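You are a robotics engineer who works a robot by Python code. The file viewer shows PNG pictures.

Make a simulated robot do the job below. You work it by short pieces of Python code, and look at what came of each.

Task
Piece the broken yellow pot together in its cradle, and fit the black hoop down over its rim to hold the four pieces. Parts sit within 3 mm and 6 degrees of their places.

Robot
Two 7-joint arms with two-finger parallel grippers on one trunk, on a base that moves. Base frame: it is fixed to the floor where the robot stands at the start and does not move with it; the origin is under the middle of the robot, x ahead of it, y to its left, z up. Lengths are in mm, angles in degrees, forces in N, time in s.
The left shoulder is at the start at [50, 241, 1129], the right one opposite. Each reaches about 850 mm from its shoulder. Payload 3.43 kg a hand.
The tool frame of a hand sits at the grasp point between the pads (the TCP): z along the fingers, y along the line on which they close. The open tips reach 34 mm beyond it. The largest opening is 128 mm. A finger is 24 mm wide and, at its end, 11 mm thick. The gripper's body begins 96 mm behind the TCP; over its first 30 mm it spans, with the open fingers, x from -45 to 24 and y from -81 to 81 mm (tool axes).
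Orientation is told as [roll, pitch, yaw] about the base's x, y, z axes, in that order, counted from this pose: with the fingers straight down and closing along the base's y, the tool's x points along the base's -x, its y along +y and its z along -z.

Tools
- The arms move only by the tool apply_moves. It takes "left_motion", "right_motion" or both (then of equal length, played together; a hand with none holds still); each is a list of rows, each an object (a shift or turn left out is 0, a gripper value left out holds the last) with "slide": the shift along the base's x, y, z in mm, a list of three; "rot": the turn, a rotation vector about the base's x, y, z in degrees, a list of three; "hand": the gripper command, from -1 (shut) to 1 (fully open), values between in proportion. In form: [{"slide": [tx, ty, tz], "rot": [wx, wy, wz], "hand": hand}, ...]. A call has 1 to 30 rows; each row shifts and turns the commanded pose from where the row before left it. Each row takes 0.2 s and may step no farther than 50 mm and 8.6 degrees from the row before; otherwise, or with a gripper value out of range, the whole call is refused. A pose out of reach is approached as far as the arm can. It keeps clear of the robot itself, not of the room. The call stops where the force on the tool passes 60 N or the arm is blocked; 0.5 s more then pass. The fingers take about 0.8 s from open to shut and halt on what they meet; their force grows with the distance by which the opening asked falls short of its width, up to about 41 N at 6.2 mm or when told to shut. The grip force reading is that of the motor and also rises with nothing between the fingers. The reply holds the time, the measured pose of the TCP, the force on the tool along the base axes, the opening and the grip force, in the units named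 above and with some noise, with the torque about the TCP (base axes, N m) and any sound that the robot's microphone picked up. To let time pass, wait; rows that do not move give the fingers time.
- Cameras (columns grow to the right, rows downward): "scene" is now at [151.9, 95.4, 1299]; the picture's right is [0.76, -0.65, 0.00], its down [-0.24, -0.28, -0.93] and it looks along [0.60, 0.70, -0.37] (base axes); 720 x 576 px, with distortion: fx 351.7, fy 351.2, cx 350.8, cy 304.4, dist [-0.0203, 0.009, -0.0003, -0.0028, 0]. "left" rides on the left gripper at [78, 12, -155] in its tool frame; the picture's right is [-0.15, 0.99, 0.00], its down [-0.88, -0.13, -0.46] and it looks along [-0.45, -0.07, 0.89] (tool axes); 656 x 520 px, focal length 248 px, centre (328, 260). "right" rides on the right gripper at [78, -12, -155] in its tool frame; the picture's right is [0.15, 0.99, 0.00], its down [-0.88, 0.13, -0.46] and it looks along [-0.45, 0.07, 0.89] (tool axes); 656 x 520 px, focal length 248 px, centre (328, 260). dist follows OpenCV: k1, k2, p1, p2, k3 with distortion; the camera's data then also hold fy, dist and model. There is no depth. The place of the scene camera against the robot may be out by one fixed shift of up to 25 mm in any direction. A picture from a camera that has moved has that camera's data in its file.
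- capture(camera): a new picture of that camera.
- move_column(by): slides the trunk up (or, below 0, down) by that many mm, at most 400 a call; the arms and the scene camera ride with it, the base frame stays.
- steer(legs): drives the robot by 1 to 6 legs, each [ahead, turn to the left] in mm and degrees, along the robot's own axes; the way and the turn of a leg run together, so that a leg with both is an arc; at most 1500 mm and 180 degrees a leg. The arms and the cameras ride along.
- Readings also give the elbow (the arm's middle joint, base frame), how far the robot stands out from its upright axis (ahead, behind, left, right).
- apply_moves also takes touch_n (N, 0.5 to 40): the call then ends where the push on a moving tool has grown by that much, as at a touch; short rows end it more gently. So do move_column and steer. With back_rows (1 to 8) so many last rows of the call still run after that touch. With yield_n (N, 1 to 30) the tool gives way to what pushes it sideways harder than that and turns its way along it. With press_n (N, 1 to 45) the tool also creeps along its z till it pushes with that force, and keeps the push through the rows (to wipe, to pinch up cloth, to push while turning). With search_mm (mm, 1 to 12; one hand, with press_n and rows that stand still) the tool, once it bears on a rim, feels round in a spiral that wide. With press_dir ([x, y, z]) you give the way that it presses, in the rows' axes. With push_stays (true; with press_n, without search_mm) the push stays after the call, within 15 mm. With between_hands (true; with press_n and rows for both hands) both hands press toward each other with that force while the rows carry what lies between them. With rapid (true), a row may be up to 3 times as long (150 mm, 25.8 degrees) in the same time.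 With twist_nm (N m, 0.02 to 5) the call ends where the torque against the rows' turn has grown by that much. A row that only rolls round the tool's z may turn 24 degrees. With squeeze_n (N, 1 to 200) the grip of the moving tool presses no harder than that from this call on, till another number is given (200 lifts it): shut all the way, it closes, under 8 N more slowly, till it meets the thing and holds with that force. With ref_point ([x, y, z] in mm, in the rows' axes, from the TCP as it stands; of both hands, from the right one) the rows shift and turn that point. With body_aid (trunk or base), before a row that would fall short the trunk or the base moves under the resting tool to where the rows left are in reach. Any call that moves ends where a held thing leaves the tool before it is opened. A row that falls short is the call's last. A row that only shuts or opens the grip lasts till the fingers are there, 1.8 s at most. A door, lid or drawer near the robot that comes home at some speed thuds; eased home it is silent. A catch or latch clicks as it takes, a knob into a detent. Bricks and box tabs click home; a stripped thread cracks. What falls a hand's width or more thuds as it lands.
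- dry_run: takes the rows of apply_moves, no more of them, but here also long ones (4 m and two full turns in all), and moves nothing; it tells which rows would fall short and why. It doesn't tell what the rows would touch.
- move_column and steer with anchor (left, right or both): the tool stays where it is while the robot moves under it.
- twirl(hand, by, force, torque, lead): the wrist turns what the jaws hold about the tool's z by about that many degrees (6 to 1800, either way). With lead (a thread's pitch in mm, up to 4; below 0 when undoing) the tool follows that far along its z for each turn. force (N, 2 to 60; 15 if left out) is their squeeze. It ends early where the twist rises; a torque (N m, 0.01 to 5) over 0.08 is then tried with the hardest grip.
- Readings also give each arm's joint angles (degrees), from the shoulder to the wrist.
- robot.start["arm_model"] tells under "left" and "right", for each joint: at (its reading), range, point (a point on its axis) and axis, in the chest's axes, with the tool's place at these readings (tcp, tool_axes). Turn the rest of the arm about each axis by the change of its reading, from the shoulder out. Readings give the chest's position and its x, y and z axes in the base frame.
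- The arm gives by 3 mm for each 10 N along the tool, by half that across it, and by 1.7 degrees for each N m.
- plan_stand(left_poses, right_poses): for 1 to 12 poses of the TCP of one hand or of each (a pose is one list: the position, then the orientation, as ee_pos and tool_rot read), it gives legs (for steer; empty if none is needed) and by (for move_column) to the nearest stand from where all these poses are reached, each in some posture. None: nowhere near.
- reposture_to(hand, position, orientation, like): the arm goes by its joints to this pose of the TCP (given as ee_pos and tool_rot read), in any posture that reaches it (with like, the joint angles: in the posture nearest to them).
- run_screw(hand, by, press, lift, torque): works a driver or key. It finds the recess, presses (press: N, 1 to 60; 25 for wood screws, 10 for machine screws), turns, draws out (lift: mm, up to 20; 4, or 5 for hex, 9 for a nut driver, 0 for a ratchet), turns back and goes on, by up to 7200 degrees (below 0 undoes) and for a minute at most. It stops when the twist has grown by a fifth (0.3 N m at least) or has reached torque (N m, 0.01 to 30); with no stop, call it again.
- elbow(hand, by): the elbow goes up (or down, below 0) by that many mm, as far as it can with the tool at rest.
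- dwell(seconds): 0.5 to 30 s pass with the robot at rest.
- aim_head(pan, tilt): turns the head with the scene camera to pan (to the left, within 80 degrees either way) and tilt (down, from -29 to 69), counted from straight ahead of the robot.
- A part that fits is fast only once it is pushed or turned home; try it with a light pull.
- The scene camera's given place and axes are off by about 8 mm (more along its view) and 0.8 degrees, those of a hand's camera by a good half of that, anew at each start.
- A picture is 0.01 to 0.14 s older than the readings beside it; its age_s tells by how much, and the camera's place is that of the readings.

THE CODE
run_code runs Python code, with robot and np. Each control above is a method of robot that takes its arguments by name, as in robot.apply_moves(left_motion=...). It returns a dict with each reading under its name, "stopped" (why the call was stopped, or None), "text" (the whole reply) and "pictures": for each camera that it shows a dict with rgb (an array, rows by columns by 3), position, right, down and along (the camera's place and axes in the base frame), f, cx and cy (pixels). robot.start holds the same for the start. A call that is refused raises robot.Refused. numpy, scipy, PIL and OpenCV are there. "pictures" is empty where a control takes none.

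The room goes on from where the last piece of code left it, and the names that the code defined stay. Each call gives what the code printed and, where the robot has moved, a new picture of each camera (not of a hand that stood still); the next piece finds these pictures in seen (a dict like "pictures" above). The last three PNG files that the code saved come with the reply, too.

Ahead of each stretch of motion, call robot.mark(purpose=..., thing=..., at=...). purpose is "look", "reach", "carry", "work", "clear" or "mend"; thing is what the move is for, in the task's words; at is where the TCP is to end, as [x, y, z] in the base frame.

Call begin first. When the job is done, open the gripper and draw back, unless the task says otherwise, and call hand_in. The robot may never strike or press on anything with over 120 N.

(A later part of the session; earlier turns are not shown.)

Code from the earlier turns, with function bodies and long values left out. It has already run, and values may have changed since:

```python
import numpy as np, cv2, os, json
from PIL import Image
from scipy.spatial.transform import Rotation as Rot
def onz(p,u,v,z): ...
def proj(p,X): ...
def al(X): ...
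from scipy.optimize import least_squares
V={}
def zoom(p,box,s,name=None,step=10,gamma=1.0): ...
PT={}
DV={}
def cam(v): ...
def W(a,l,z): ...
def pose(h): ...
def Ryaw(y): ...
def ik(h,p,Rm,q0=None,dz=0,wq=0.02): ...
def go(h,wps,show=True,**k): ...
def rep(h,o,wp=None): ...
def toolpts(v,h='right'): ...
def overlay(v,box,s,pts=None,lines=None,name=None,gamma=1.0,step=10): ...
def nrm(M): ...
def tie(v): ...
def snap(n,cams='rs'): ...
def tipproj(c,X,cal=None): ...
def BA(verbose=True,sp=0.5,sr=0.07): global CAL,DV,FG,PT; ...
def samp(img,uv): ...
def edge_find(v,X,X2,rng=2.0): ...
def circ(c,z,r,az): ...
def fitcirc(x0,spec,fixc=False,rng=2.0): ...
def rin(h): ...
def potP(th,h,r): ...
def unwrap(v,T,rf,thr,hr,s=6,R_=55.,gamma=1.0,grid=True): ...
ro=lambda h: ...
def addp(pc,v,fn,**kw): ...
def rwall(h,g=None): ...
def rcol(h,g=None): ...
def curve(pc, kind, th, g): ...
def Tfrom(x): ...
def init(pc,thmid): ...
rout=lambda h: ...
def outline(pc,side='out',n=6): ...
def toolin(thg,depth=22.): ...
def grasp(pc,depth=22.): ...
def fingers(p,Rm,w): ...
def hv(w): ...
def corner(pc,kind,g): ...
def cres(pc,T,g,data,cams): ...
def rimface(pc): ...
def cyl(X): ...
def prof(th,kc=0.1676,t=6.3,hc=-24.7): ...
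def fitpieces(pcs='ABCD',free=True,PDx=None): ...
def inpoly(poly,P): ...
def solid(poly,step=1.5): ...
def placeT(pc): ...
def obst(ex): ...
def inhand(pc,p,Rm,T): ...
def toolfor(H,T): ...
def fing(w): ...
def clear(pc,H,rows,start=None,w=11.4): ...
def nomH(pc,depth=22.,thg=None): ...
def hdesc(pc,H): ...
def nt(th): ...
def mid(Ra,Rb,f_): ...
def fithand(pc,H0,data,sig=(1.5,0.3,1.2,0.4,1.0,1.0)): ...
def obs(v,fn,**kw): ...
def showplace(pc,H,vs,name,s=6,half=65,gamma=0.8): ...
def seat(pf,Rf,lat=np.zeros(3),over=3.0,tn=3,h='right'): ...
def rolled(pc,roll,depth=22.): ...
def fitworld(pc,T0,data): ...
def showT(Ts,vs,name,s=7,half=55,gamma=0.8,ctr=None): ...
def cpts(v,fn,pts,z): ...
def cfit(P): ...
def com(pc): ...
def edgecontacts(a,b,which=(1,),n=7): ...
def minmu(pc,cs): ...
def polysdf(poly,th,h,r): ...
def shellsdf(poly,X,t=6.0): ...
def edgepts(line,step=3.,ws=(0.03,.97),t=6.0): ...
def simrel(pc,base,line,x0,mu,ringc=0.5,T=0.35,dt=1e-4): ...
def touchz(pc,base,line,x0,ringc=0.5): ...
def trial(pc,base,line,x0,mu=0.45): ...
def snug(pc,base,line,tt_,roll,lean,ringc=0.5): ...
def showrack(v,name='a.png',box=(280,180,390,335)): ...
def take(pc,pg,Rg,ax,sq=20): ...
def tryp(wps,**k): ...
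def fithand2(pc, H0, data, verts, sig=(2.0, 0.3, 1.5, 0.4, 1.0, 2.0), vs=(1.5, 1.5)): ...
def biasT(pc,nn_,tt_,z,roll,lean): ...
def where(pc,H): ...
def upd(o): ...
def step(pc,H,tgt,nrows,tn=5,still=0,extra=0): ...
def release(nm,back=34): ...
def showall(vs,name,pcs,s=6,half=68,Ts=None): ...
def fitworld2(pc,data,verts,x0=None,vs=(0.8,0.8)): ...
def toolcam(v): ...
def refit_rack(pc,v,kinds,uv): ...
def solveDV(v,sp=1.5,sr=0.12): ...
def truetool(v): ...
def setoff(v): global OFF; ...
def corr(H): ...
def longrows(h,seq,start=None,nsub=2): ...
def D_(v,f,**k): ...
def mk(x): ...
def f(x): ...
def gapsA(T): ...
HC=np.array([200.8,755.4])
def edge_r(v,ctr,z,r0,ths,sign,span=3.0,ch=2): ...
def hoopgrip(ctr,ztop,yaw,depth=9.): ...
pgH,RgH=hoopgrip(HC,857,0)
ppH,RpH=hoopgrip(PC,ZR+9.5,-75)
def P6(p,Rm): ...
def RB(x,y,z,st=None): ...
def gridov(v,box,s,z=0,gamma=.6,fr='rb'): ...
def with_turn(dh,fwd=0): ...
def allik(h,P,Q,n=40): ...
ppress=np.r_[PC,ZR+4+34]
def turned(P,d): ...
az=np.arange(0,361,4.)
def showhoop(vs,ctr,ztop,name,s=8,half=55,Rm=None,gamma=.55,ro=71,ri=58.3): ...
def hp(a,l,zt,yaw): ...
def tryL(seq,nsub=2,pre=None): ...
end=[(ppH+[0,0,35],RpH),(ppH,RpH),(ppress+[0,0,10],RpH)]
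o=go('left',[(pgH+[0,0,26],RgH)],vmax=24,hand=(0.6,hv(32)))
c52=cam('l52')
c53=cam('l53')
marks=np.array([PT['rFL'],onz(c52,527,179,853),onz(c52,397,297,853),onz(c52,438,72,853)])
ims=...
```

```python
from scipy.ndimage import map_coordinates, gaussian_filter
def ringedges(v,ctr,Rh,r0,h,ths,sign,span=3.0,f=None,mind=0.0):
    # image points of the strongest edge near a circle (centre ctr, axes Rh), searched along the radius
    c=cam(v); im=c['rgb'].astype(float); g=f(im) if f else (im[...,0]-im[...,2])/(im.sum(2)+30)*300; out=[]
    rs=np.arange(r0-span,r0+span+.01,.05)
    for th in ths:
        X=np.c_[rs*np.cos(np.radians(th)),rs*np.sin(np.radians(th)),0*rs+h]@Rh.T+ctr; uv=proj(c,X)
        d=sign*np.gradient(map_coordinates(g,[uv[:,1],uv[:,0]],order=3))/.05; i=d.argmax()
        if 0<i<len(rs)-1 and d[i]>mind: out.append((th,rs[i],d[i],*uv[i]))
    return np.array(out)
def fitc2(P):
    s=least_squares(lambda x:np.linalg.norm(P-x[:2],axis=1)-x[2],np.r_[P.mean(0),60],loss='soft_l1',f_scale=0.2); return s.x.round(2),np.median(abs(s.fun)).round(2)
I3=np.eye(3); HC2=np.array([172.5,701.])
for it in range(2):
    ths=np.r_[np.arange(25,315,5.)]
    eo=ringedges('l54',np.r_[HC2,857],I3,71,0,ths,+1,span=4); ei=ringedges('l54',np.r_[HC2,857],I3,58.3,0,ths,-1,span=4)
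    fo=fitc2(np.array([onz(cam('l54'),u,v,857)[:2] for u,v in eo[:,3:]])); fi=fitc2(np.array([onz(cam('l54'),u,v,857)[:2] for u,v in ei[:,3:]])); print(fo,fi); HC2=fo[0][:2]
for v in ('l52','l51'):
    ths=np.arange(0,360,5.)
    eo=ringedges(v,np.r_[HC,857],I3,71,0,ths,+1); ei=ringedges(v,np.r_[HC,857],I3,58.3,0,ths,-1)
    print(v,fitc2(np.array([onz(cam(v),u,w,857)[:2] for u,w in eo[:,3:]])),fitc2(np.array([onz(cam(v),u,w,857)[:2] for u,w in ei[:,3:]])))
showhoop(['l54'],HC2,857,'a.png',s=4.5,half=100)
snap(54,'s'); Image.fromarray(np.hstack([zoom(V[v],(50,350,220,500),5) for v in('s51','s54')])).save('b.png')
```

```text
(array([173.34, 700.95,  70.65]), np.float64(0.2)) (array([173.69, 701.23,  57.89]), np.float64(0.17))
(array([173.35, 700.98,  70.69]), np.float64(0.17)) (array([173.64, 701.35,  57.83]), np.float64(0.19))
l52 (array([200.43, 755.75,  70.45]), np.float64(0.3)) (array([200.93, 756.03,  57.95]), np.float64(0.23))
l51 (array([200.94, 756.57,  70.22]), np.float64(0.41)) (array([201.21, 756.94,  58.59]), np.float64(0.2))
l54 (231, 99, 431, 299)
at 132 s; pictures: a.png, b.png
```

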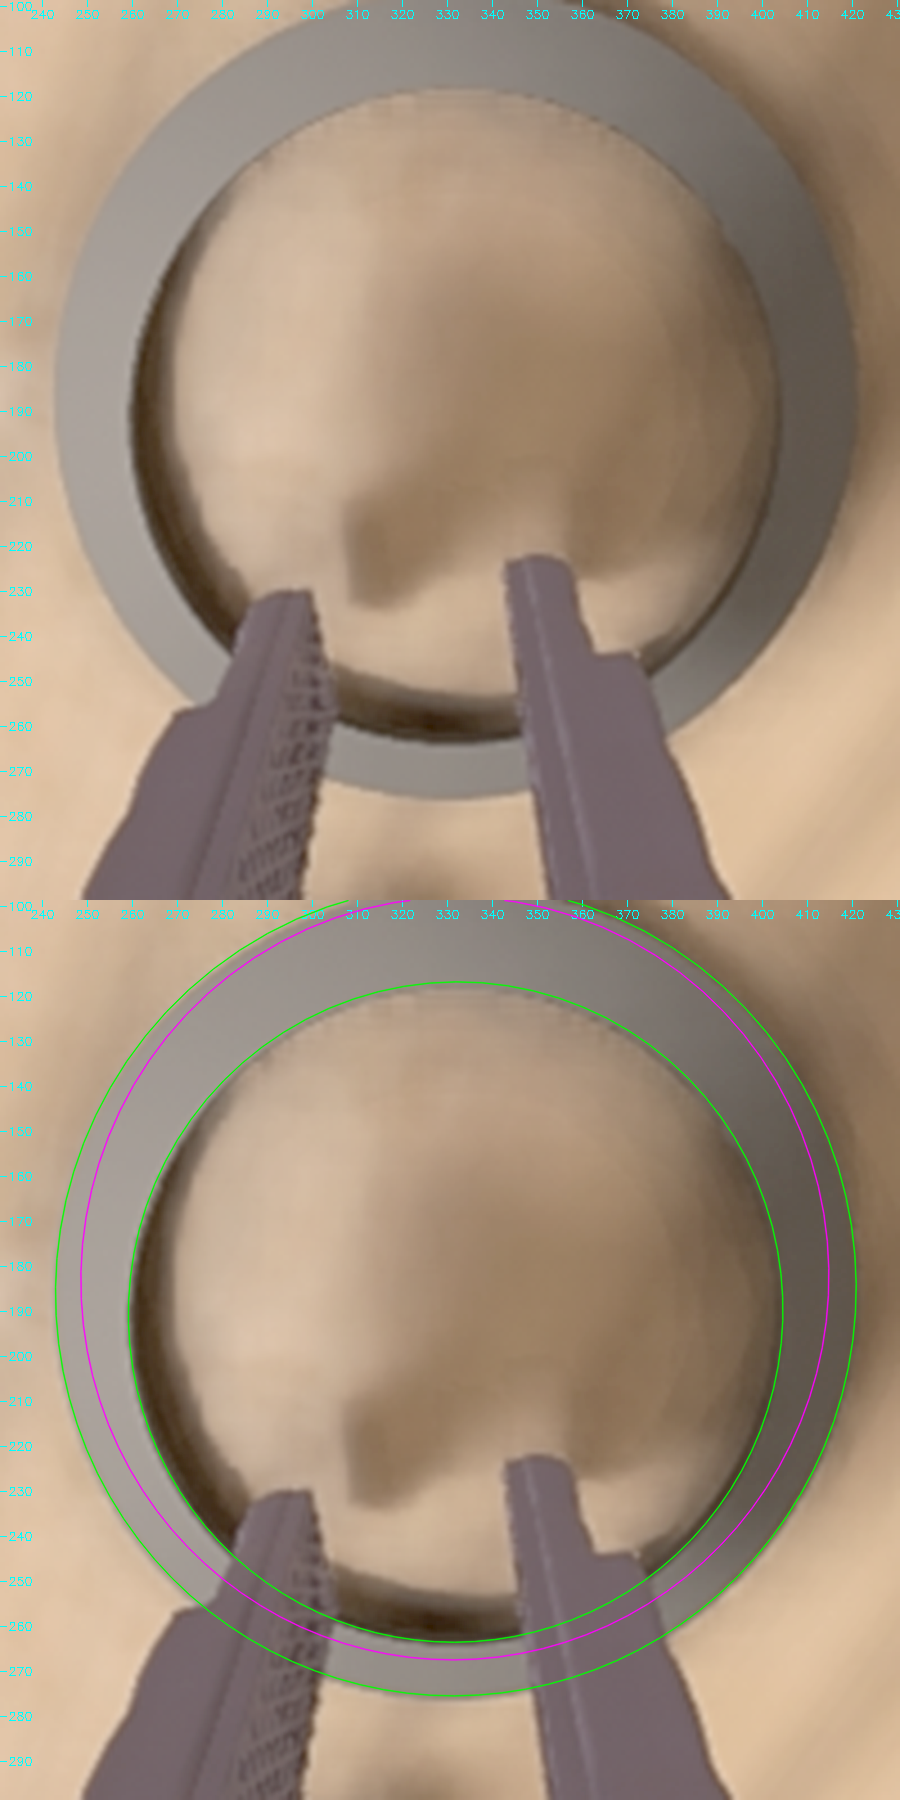

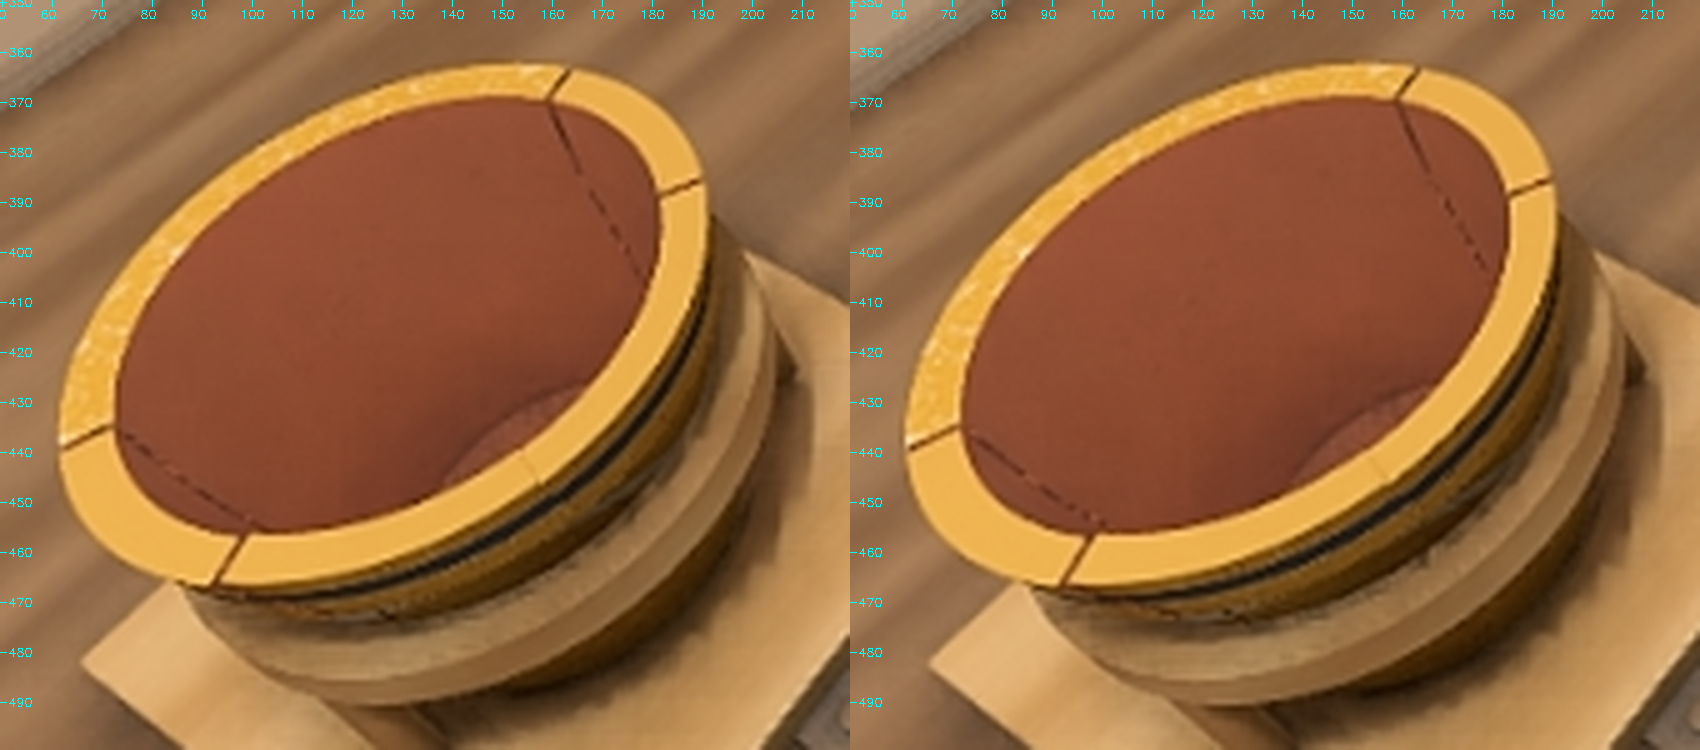

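```python
HC=np.array([173.5,701.1]); RO,RI=70.7,57.85
def hoopgrip(ctr,ztop,yaw,depth=9.):
    Rm=Ryaw(yaw); return np.r_[ctr,ztop+34-depth]-63.65*Rm[:,1],Rm
pgH,RgH=hoopgrip(HC,857,0); print(pgH,al(pgH),al(np.r_[HC,0]))
for zt in (1062,1080):
    seq=[hp(705,225,985,-2),hp(770,80,zt-10,-25),hp(800,-75,zt,-48),hp(805,-250,zt,-65)]+end
    t=tryL(seq); print(zt,t)
    if zt==1062: ok=t.startswith('every')
if ok:
    robot.mark(purpose="reach",thing="black hoop",at=[float(x) for x in pgH])
    p0,_=pose('left')
    o=go('left',[(np.r_[0.25*p0[:2]+0.75*pgH[:2],905],RgH),(pgH+[0,0,17],RgH)],vmax=20); snap(55,'l'); showhoop(['l55'],HC,857,'a.png',s=4.5,half=100,ro=RO,ri=RI)
    ths=np.r_[np.arange(-60,235,5.)]
    eo=ringedges('l55',np.r_[HC,857],I3,RO,0,ths,+1,span=4); ei=ringedges('l55',np.r_[HC,857],I3,RI,0,ths,-1,span=4)
    print(fitc2(np.array([onz(cam('l55'),u,v,857)[:2] for u,v in eo[:,3:]])),fitc2(np.array([onz(cam('l55'),u,v,857)[:2] for u,v in ei[:,3:]])))
```

```text
[173.5  637.45 882.  ] [630.841 196.173] [684.523 230.372]
1062 every row is in reach
1080 every row is in reach
t=133.6 stop=None pos=[172.8 639.4 901. ] rpy=[0.2, 0.2, 0.0] F=[-0.2, 0.1, -0.2] T=[0.02, 0.01, -0.02] w=32.1 g=0.1 q=[86.4, 133.7, -96.8, 131.9, 85.3, -81.4, -44.5] chest=[411.7, 167.1, 1171.7] err=[-0.7   1.95  2.  ] [ 0.2  0.2 -0. ]
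  | left joints allow a turn about the tool's z of: [120.0, -220.0]
l55 (297, 126, 497, 326)
(array([172.9 , 700.35,  71.24]), np.float64(1.92)) (array([174.05, 701.48,  57.86]), np.float64(1.87))
at 134 s; pictures: scene, left, a.png
```

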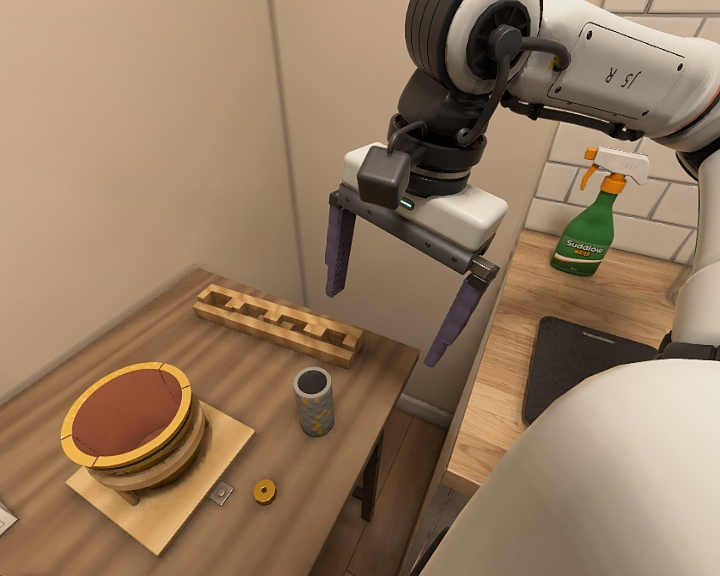

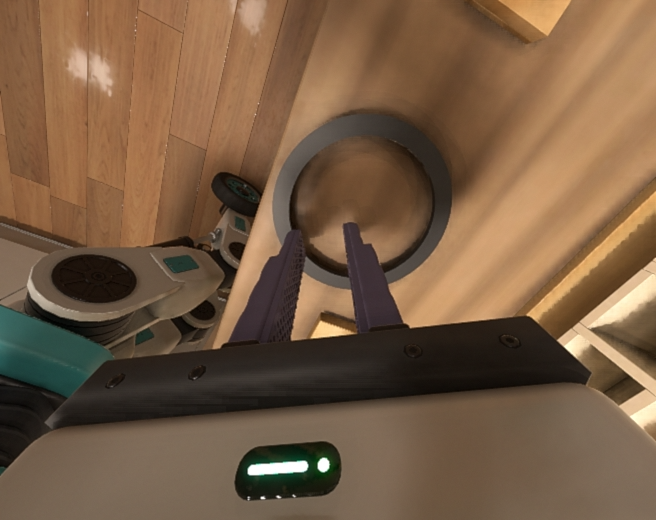

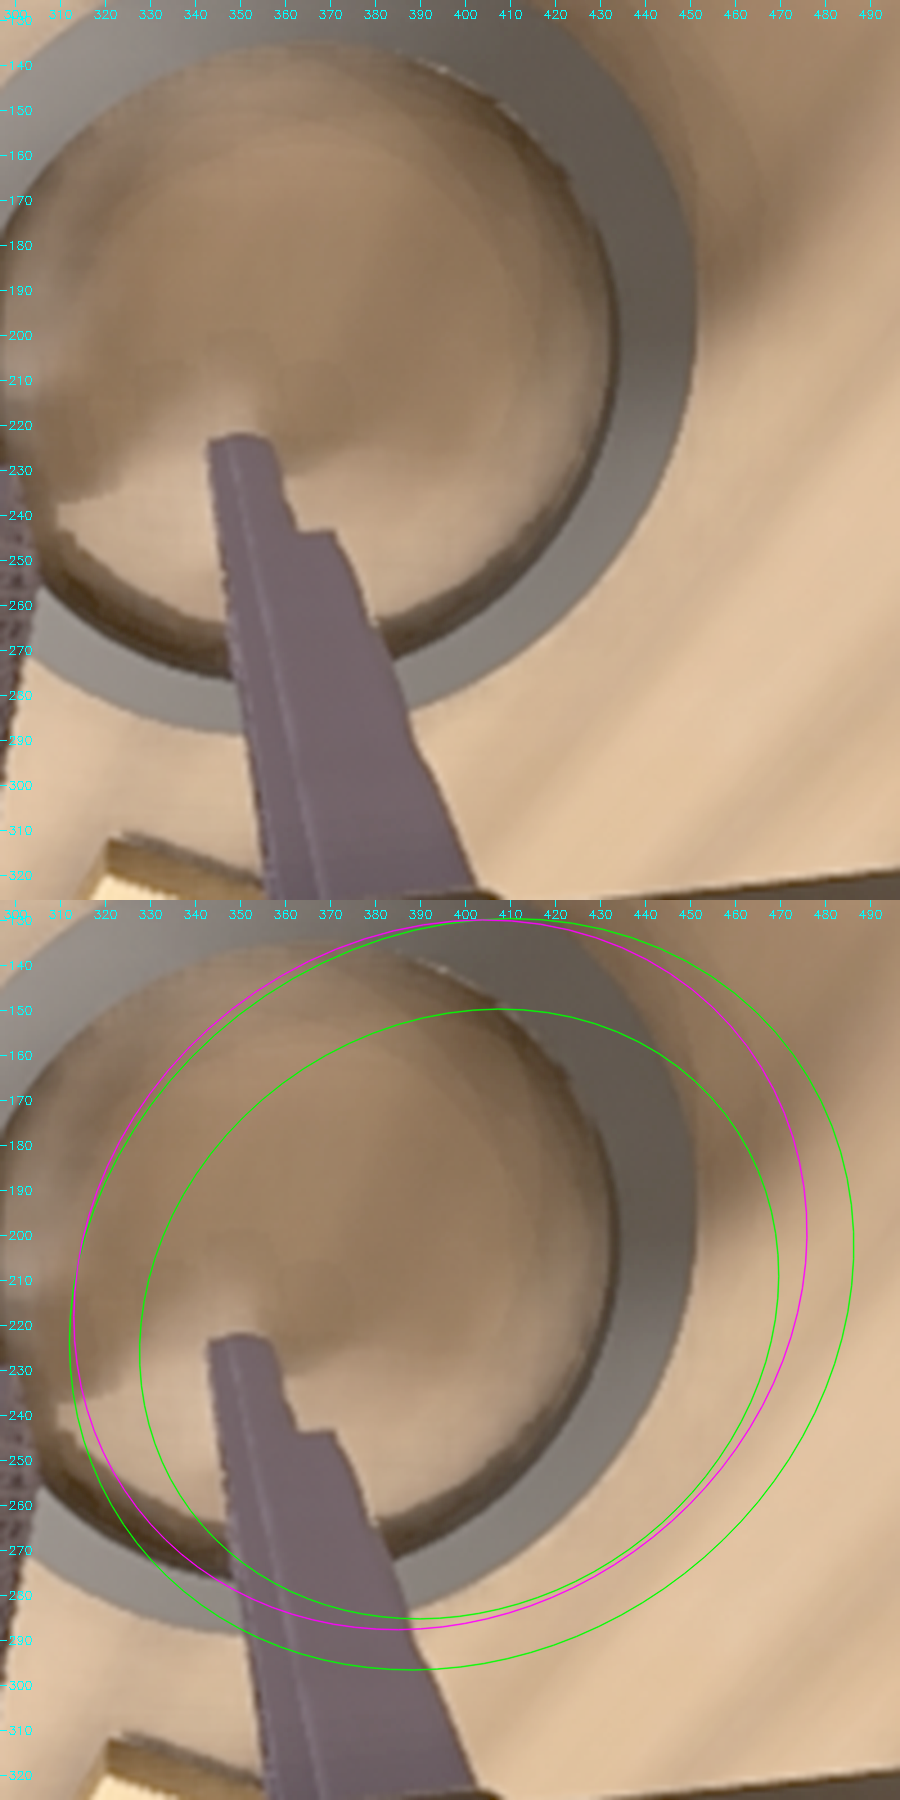

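```python
print(o['text'][-400:])
def findhoop(v,c0,z=857,ths=np.arange(-30,215,5.)):
    c0=np.array(c0,float)
    for sp in (6,3,2):
        eo=ringedges(v,np.r_[c0,z],I3,RO,0,ths,+1,span=sp); ei=ringedges(v,np.r_[c0,z],I3,RI,0,ths,-1,span=sp)
        fo=fitc2(np.array([onz(cam(v),u,w,z)[:2] for u,w in eo[:,3:]])); fi=fitc2(np.array([onz(cam(v),u,w,z)[:2] for u,w in ei[:,3:]])); c0=(fo[0][:2]+fi[0][:2])/2
    print(v,fo,fi); return c0
P=np.array([onz(cam('l55'),*uv,857)[:2] for uv in [(365,113),(273,200),(452,200),(340,288)]]); c0=fitc2(P)[0][:2]
HC3=findhoop('l55',c0); print(HC3,al(np.r_[HC3,0]),HC3-HC, (HC-np.array([200.8,755.9])))
p,Rm=pose('left'); print('outer finger outer face y',p[1]-16-11,'hoop inner edge y at finger x',HC3[1]-np.sqrt(RI**2-(p[0]+12-HC3[0])**2),'tips z',p[2]-34)
snap(56,'l'); findhoop('l56',HC3)
print([ (v,V[v]['age_s'],V[v]['spread'],V[v]['st']['t']) for v in ('l52','l53','l54','l55','l56')])
print(seen['left']['age_s'] if 'left' in seen else seen.keys())
box=(260,170,380,300)
tips=np.array([[sx*12,sy*y,34] for sx in(-1,1) for sy in(-1,1) for y in(16,27)])@Rm.T+p
Image.fromarray(np.hstack([zoom(V['l55'],box,7,gamma=.55),overlay('l55',box,7,lines=[circ(HC3,857,RO,az),circ(HC3,857,RI,az)],pts=tips,gamma=.55)])).save('a.png')
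X=onz(cam('l55'),265,187,842); print('table edge',al(X))
```

```text
3, 136.8, -69.1, 96.1, -35.1]
right_elbow: [855.9, -158.6, 1230.8]
left joints allow a turn about the tool's z of: [120.0, -220.0]
trunk travel left (down, up): [-346.0, 55.0]
robot x, y, heading: [409.0, 168.4, 43.0]
stands out: [386.0, 280.0, 592.0, 606.0]
chest position: [411.7, 167.1, 1171.7]
chest axes: [[0.7332, 0.68, 0.0], [-0.68, 0.7332, 0.0], [0.0, 0.0, 1.0]]
head pan, tilt: [-48.0, 41.9]
l55 (array([159.51, 671.97,  70.96]), np.float64(0.2)) (array([160.06, 672.1 ,  58.04]), np.float64(0.23))
[159.785 672.035] [652.641 226.323] [-13.715 -29.065] [-27.3 -54.8]
outer finger outer face y 612.4 hoop inner edge y at finger x 619.8730188738964 tips z 867.0
l56 (array([159.53, 672.02,  70.87]), np.float64(0.15)) (array([159.98, 672.15,  58.06]), np.float64(0.2))
[('l52', 0.101, array([0., 0., 0.]), 130.5), ('l53', 0.107, array([0., 0., 0.]), 132.0), ('l54', 0.107, array([0., 0., 0.]), 132.0), ('l55', 0.107, array([0., 0., 0.]), 133.6), ('l56', 0.107, array([0., 0., 0.]), 133.6)]
0.107
table edge [572.899 211.685]
at 134 s; pictures: a.png
```

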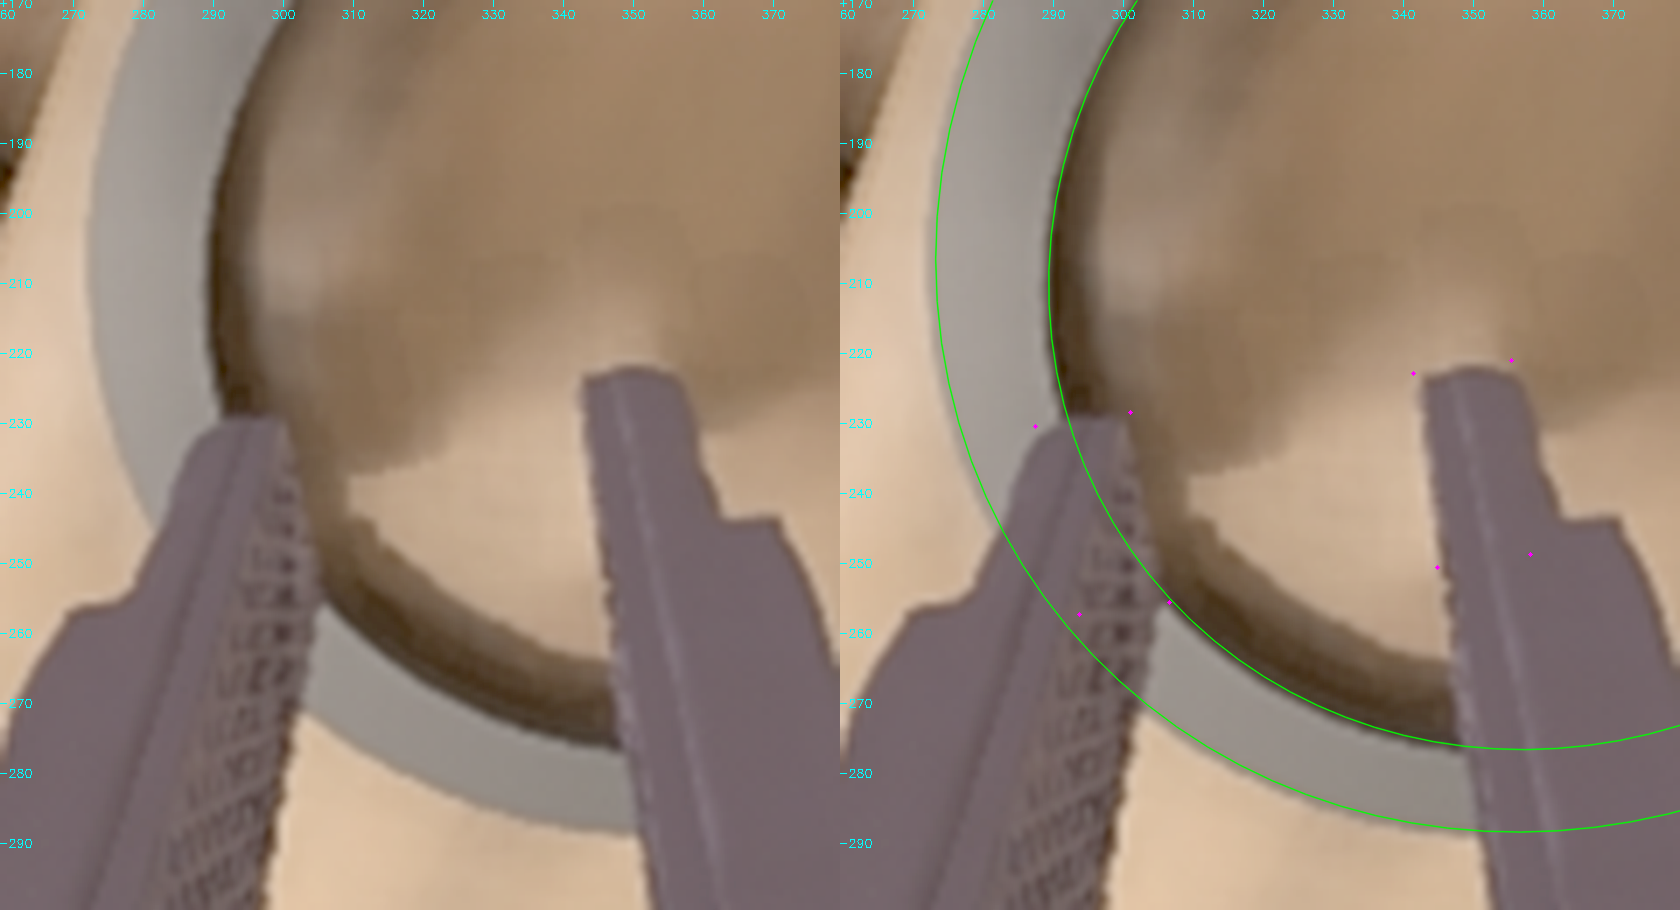

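```python
HC=HC3.copy(); YG=8
pgH,RgH=hoopgrip(HC,857,YG); print(pgH,al(pgH),ik('left',pgH,RgH))
seq=[hp(690,220,985,0),hp(765,80,1052,-25),hp(800,-75,1062,-48),hp(805,-250,1062,-65)]+end
t=tryL(seq,pre=[(pgH+[0,0,17],RgH),(pgH,RgH)]); print(t)
if t.startswith('every'):
    robot.mark(purpose="reach",thing="black hoop",at=[float(x) for x in pgH])
    o=go('left',[(pgH+[0,0,17],RgH)],vmax=16); snap(57,'l')
    HC4=findhoop('l57',HC); print(HC4,HC4-HC); showhoop(['l57'],HC4,857,'a.png',s=4.5,half=100,ro=RO,ri=RI)
```

```text
[168.643 609.004 882.   ] [604.241 184.985] (array([  86.,  139., -102.,  136.,   82.,  -78.,  -37.]), 0.0, array([ -26.,  389., 1182.]))
every row is in reach
t=134.5 stop=None pos=[170.1 609.  897.7] rpy=[0.0, -0.2, 7.8] F=[-0.1, 0.2, -0.4] T=[-0.01, -0.01, -0.03] w=32.1 g=0.1 q=[85.5, 139.4, -98.3, 137.0, 84.3, -79.8, -37.1] chest=[411.7, 166.8, 1171.7] err=[ 1.457 -0.004 -1.3  ] [ 0.027 -0.198 -0.2  ]
  | left joints allow a turn about the tool's z of: [130.0, -210.0]
l57 (array([160.84, 671.96,  71.02]), np.float64(0.17)) (array([161.27, 672.62,  58.2 ]), np.float64(0.19))
[161.055 672.29 ] [1.27  0.255]
l57 (301, 125, 501, 325)
at 134 s; pictures: scene, left, a.png
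```

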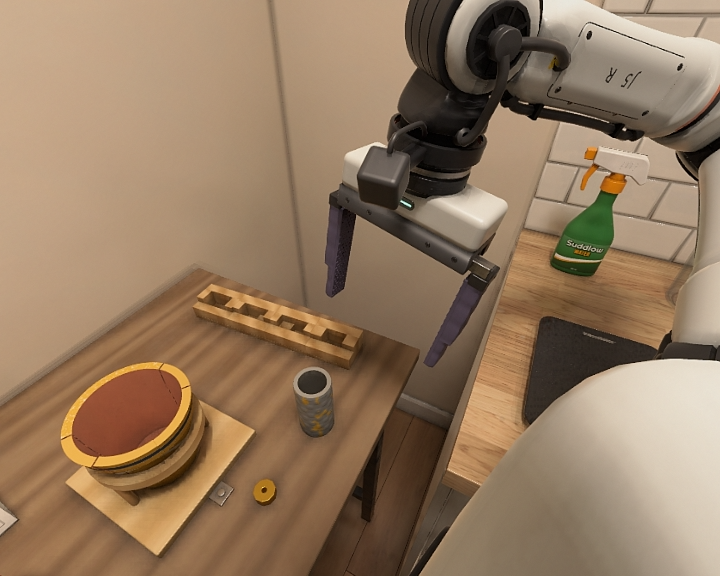

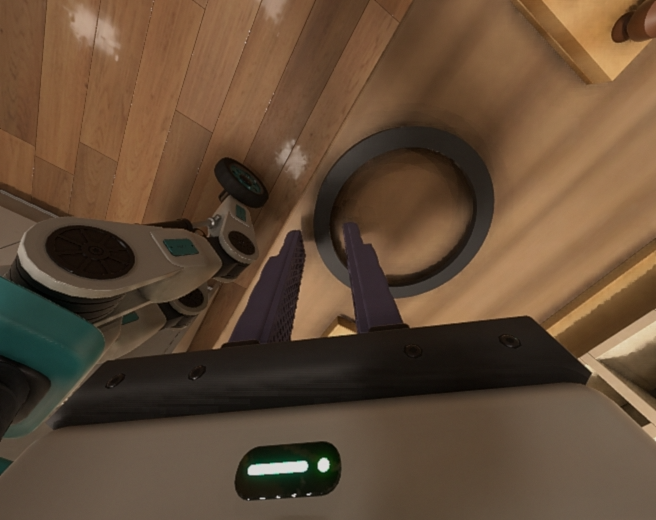

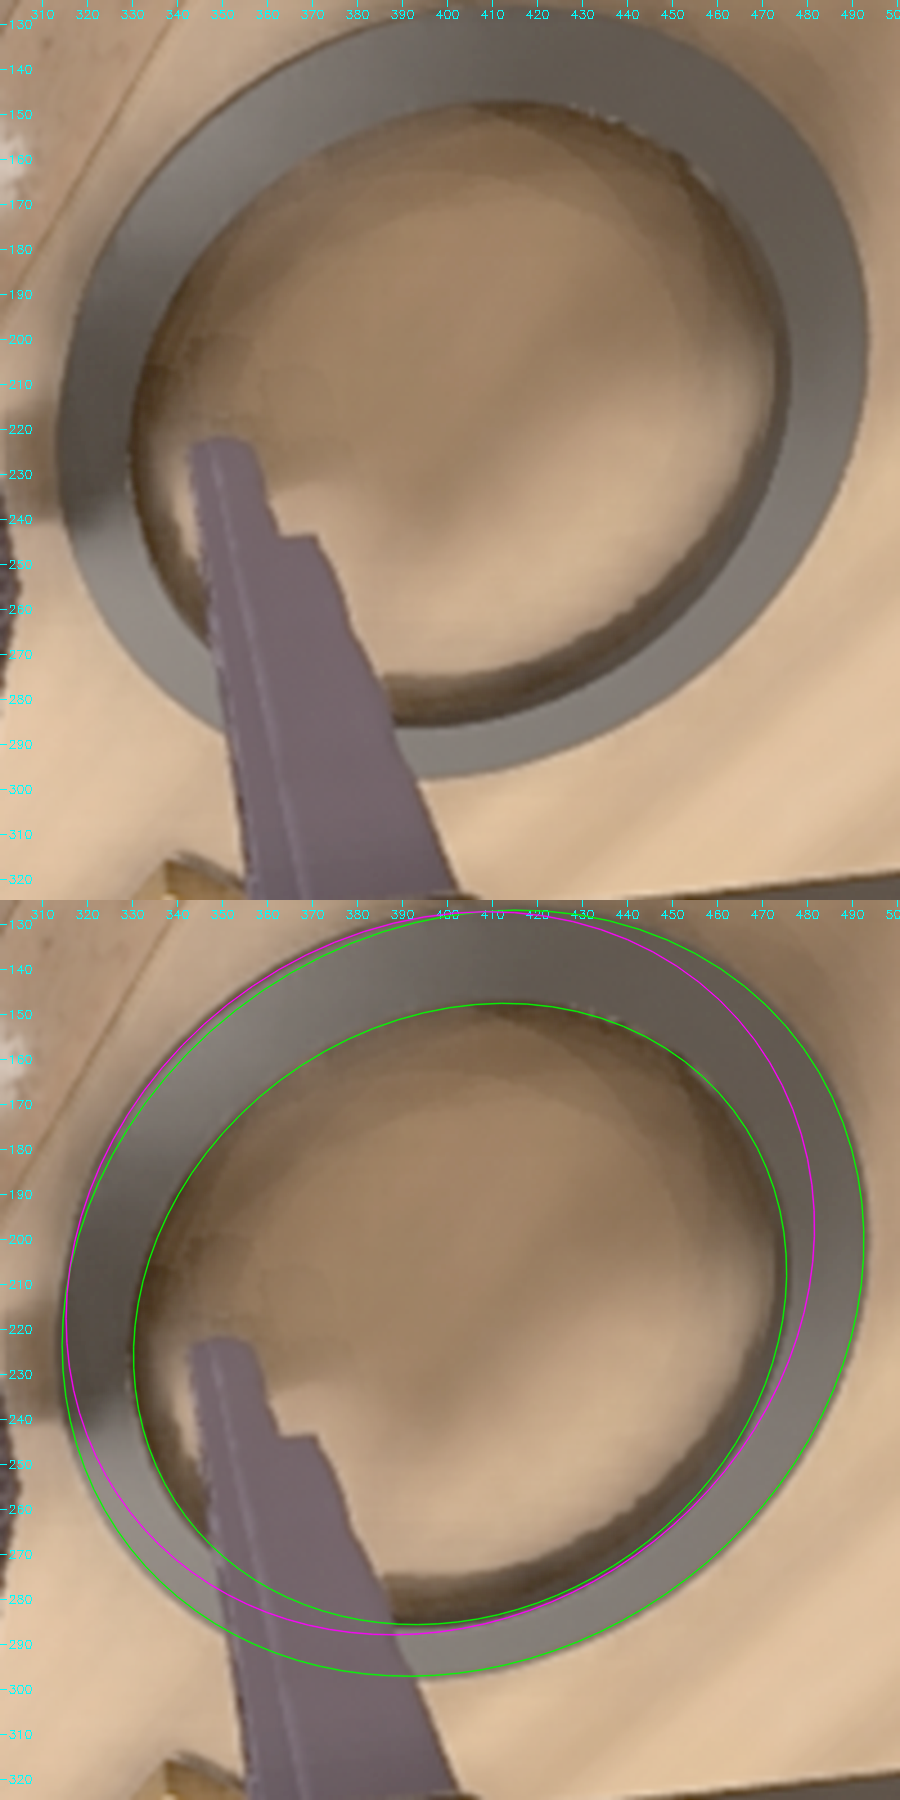

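```python
HC=HC4.copy(); pgH,RgH=hoopgrip(HC,857.7,YG)
o=go('left',[(pgH,RgH)],vmax=5,touch_n=5)
if not o['stopped']:
    o=upd(robot.apply_moves(left_motion=[{'hand':-1},{},{},{}],squeeze_n=30)); rep('left',o,(pgH,RgH))
snap(58,'l'); HC5=findhoop('l58',HC); p,Rm=pose('left'); print(Rm.T@(np.r_[HC5,857]-p)); showhoop(['l58'],HC5,857,'a.png',s=4.2,half=107,ro=RO,ri=RI)
```

```text
t=135.9 stop=None pos=[170.3 610.  884.6] rpy=[-0.2, -0.1, 8.2] F=[0.0, -0.5, 0.9] T=[-0.02, -0.01, -0.05] w=32.1 g=0.1 q=[86.9, 138.7, -102.2, 136.4, 81.4, -78.5, -36.3] chest=[411.5, 169.1, 1175.9] err=[0.387 0.741 1.9  ] [-0.184 -0.127  0.2  ]
  | left joints allow a turn about the tool's z of: [130.0, -210.0]
t=137.7 stop=None pos=[170.3 609.9 884.4] rpy=[-0.2, -0.2, 8.2] F=[0.2, 0.5, 0.1] T=[0.03, -0.05, 0.03] w=13.9 g=24.4 q=[86.9, 138.7, -102.2, 136.4, 81.5, -78.5, -36.4] chest=[411.4, 169.2, 1175.9] err=[0.387 0.641 1.7  ] [-0.17  -0.226  0.2  ]
  | left joints allow a turn about the tool's z of: [130.0, -210.0]
l58 (array([160.77, 673.07,  70.68]), np.float64(0.15)) (array([161.31, 673.56,  57.95]), np.float64(0.2))
[ 0.216 64.183 27.176]
l58 (299, 124, 513, 338)
at 138 s; pictures: scene, left, a.png
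```

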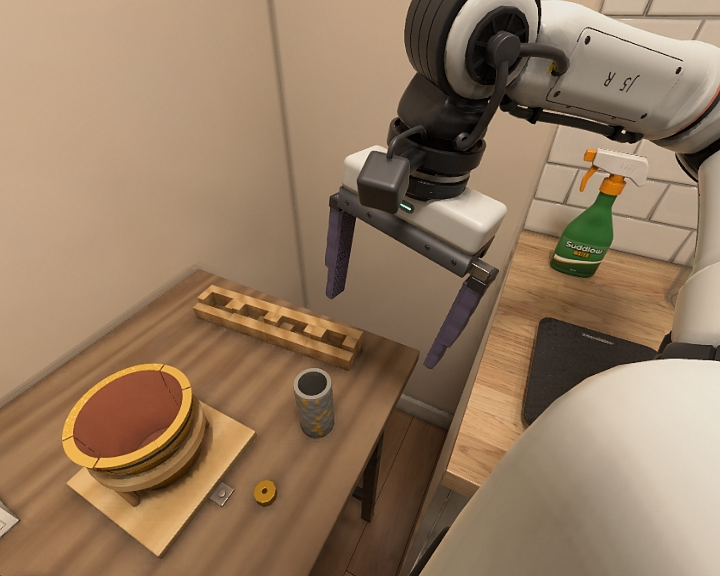

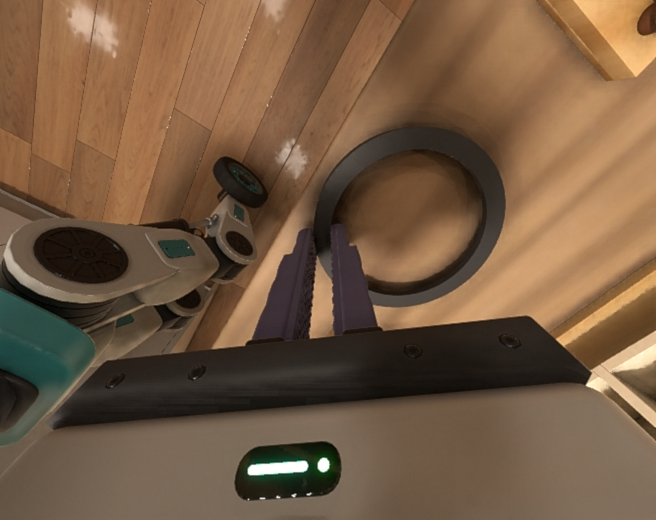

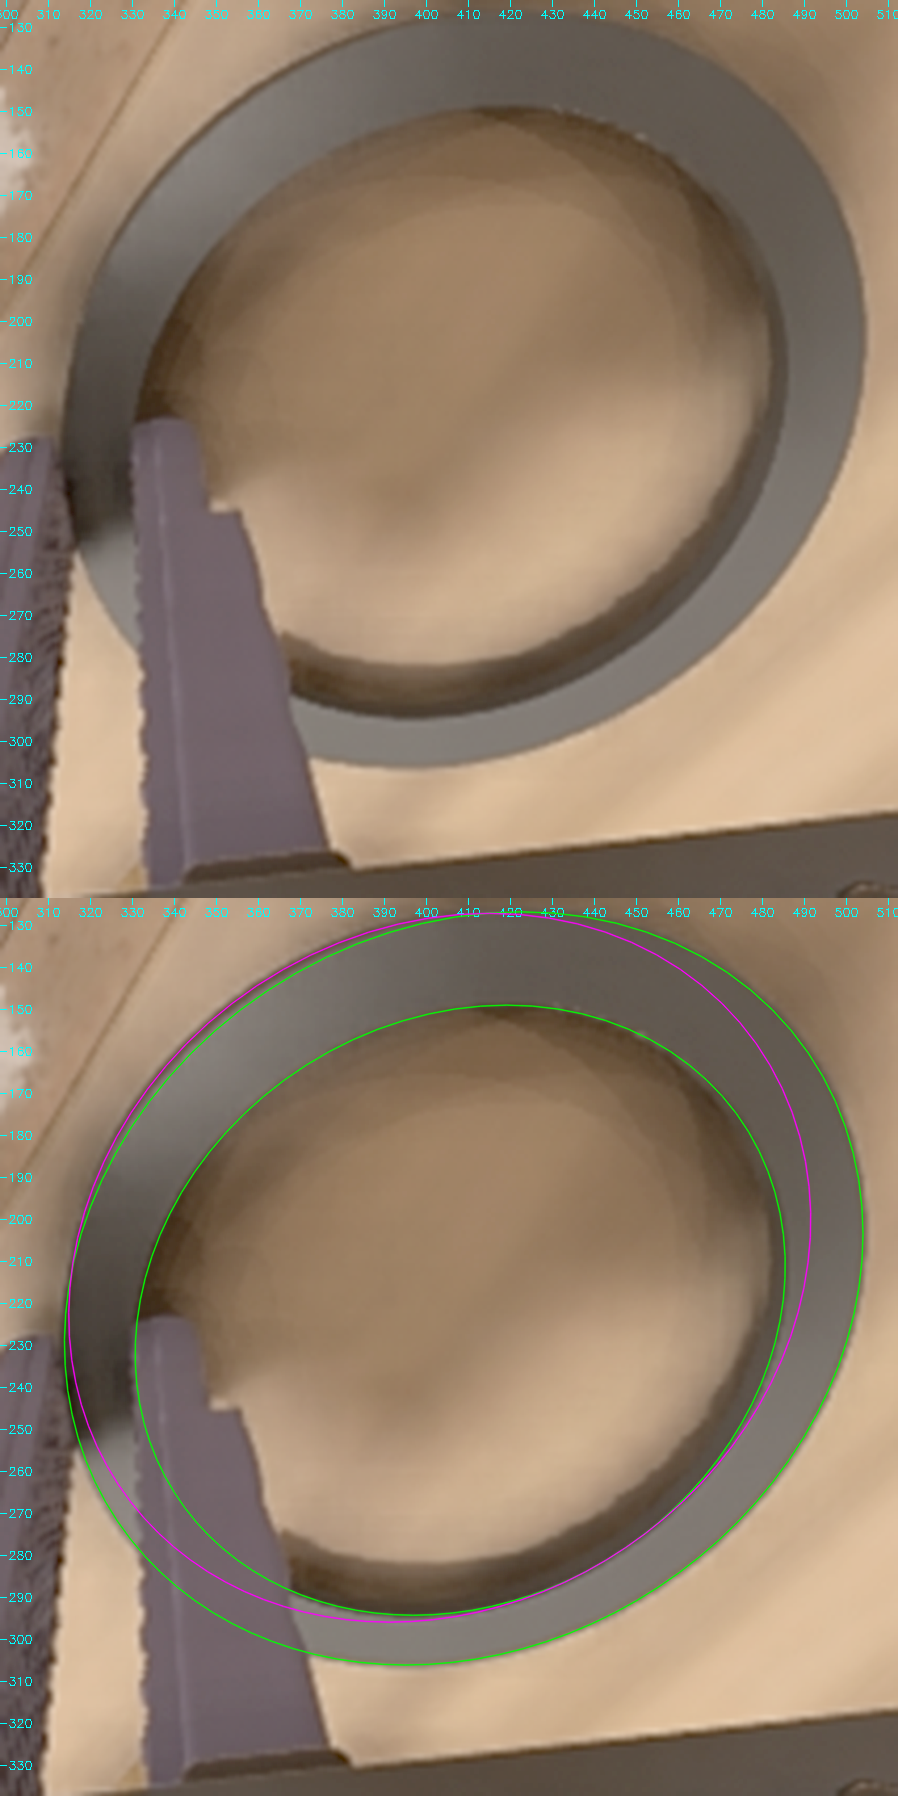

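```python
def fithoop(v,x0=(0,64,27,0,0),ths=np.arange(-10,265,5.),rad=(RO,RI),show=None,spans=(5,2.5,1.5)):
    # pose of the hoop's top face in the left tool frame: centre, and tilts about tool x and y
    p,Rm=toolpts(v,'left'); c=cam(v); x=np.array(x0,float); F0=np.diag([-1.,1,-1])
    if v in DV: p,Rm=truetool(v)
    def T(x): return Rm@x[:3]+p,Rm@Rot.from_rotvec([x[3],x[4],0],degrees=True).as_matrix()@F0
    for sp in spans:
        ct,Rh=T(x); eo=ringedges(v,ct,Rh,rad[0],0,ths,+1,span=sp); ei=ringedges(v,ct,Rh,rad[1],0,ths,-1,span=sp)
        def f(x):
            ct,Rh=T(x); out=[]
            for e,r in((eo,rad[0]),(ei,rad[1])):
                D=np.array([onz(c,u,w,0)-c['position'] for u,w in e[:,3:]]) if 'D' not in cache or len(cache['D'])<2 else cache['D'][len(out)]
                if len(cache.setdefault('D',[]))<2: cache['D'].append(D)
                X=c['position']+D*((ct-c['position'])@Rh[:,2]/(D@Rh[:,2]))[:,None]; out.append(np.linalg.norm(X-ct,axis=1)-r)
            return np.concatenate(out)
        cache={}; s=least_squares(f,x,loss='soft_l1',f_scale=0.15); x=s.x
    ct,Rh=T(x); print(v,'hoop in tool',x.round(2),'med',np.median(abs(s.fun)).round(2),'world',ct.round(1),'normal tilt',np.degrees(Rh[:2,2]).round(1))
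    if show:
        a=np.radians(az); ring=lambda r,h:np.c_[r*np.cos(a),r*np.sin(a),0*a+h]@Rh.T+ct; box=(300,115,520,320)
        Image.fromarray(np.hstack([zoom(V[v],box,4,gamma=.6),overlay(v,box,4,lines=[ring(rad[0],0),ring(rad[1],0)],gamma=.6)])).save(show)
    return x
x58=fithoop('l58')
robot.mark(purpose="carry",thing="black hoop",at=[float(x) for x in ppH])
p0,R0_=pose('left'); o=go('left',[(p0+[0,0,35],R0_)],vmax=14); snap(59,'l'); x59=fithoop('l59',x58,show='a.png')
```

```text
l58 hoop in tool [ 0.21 63.74 26.61 -0.2   0.59] med 0.28 world [161.1 672.9 857.6] normal tilt [0.4 0.1]
t=139.0 stop=None pos=[170.  608.5 918.1] rpy=[-0.2, -0.2, 8.2] F=[0.9, -0.4, 0.0] T=[-0.03, 0.0, 0.0] w=13.9 g=24.4 q=[86.4, 140.1, -93.6, 137.5, 87.8, -84.0, -37.2] chest=[411.3, 168.6, 1174.5] err=[-0.3 -1.4 -1.3] [0. 0. 0.]
  | left joints allow a turn about the tool's z of: [130.0, -210.0]
l59 hoop in tool [ 0.64 63.96 28.8  -1.02 -0.87] med 0.33 world [160.4 671.6 889.1] normal tilt [-0.9 -1. ]
at 139 s; pictures: scene, left, a.png
```

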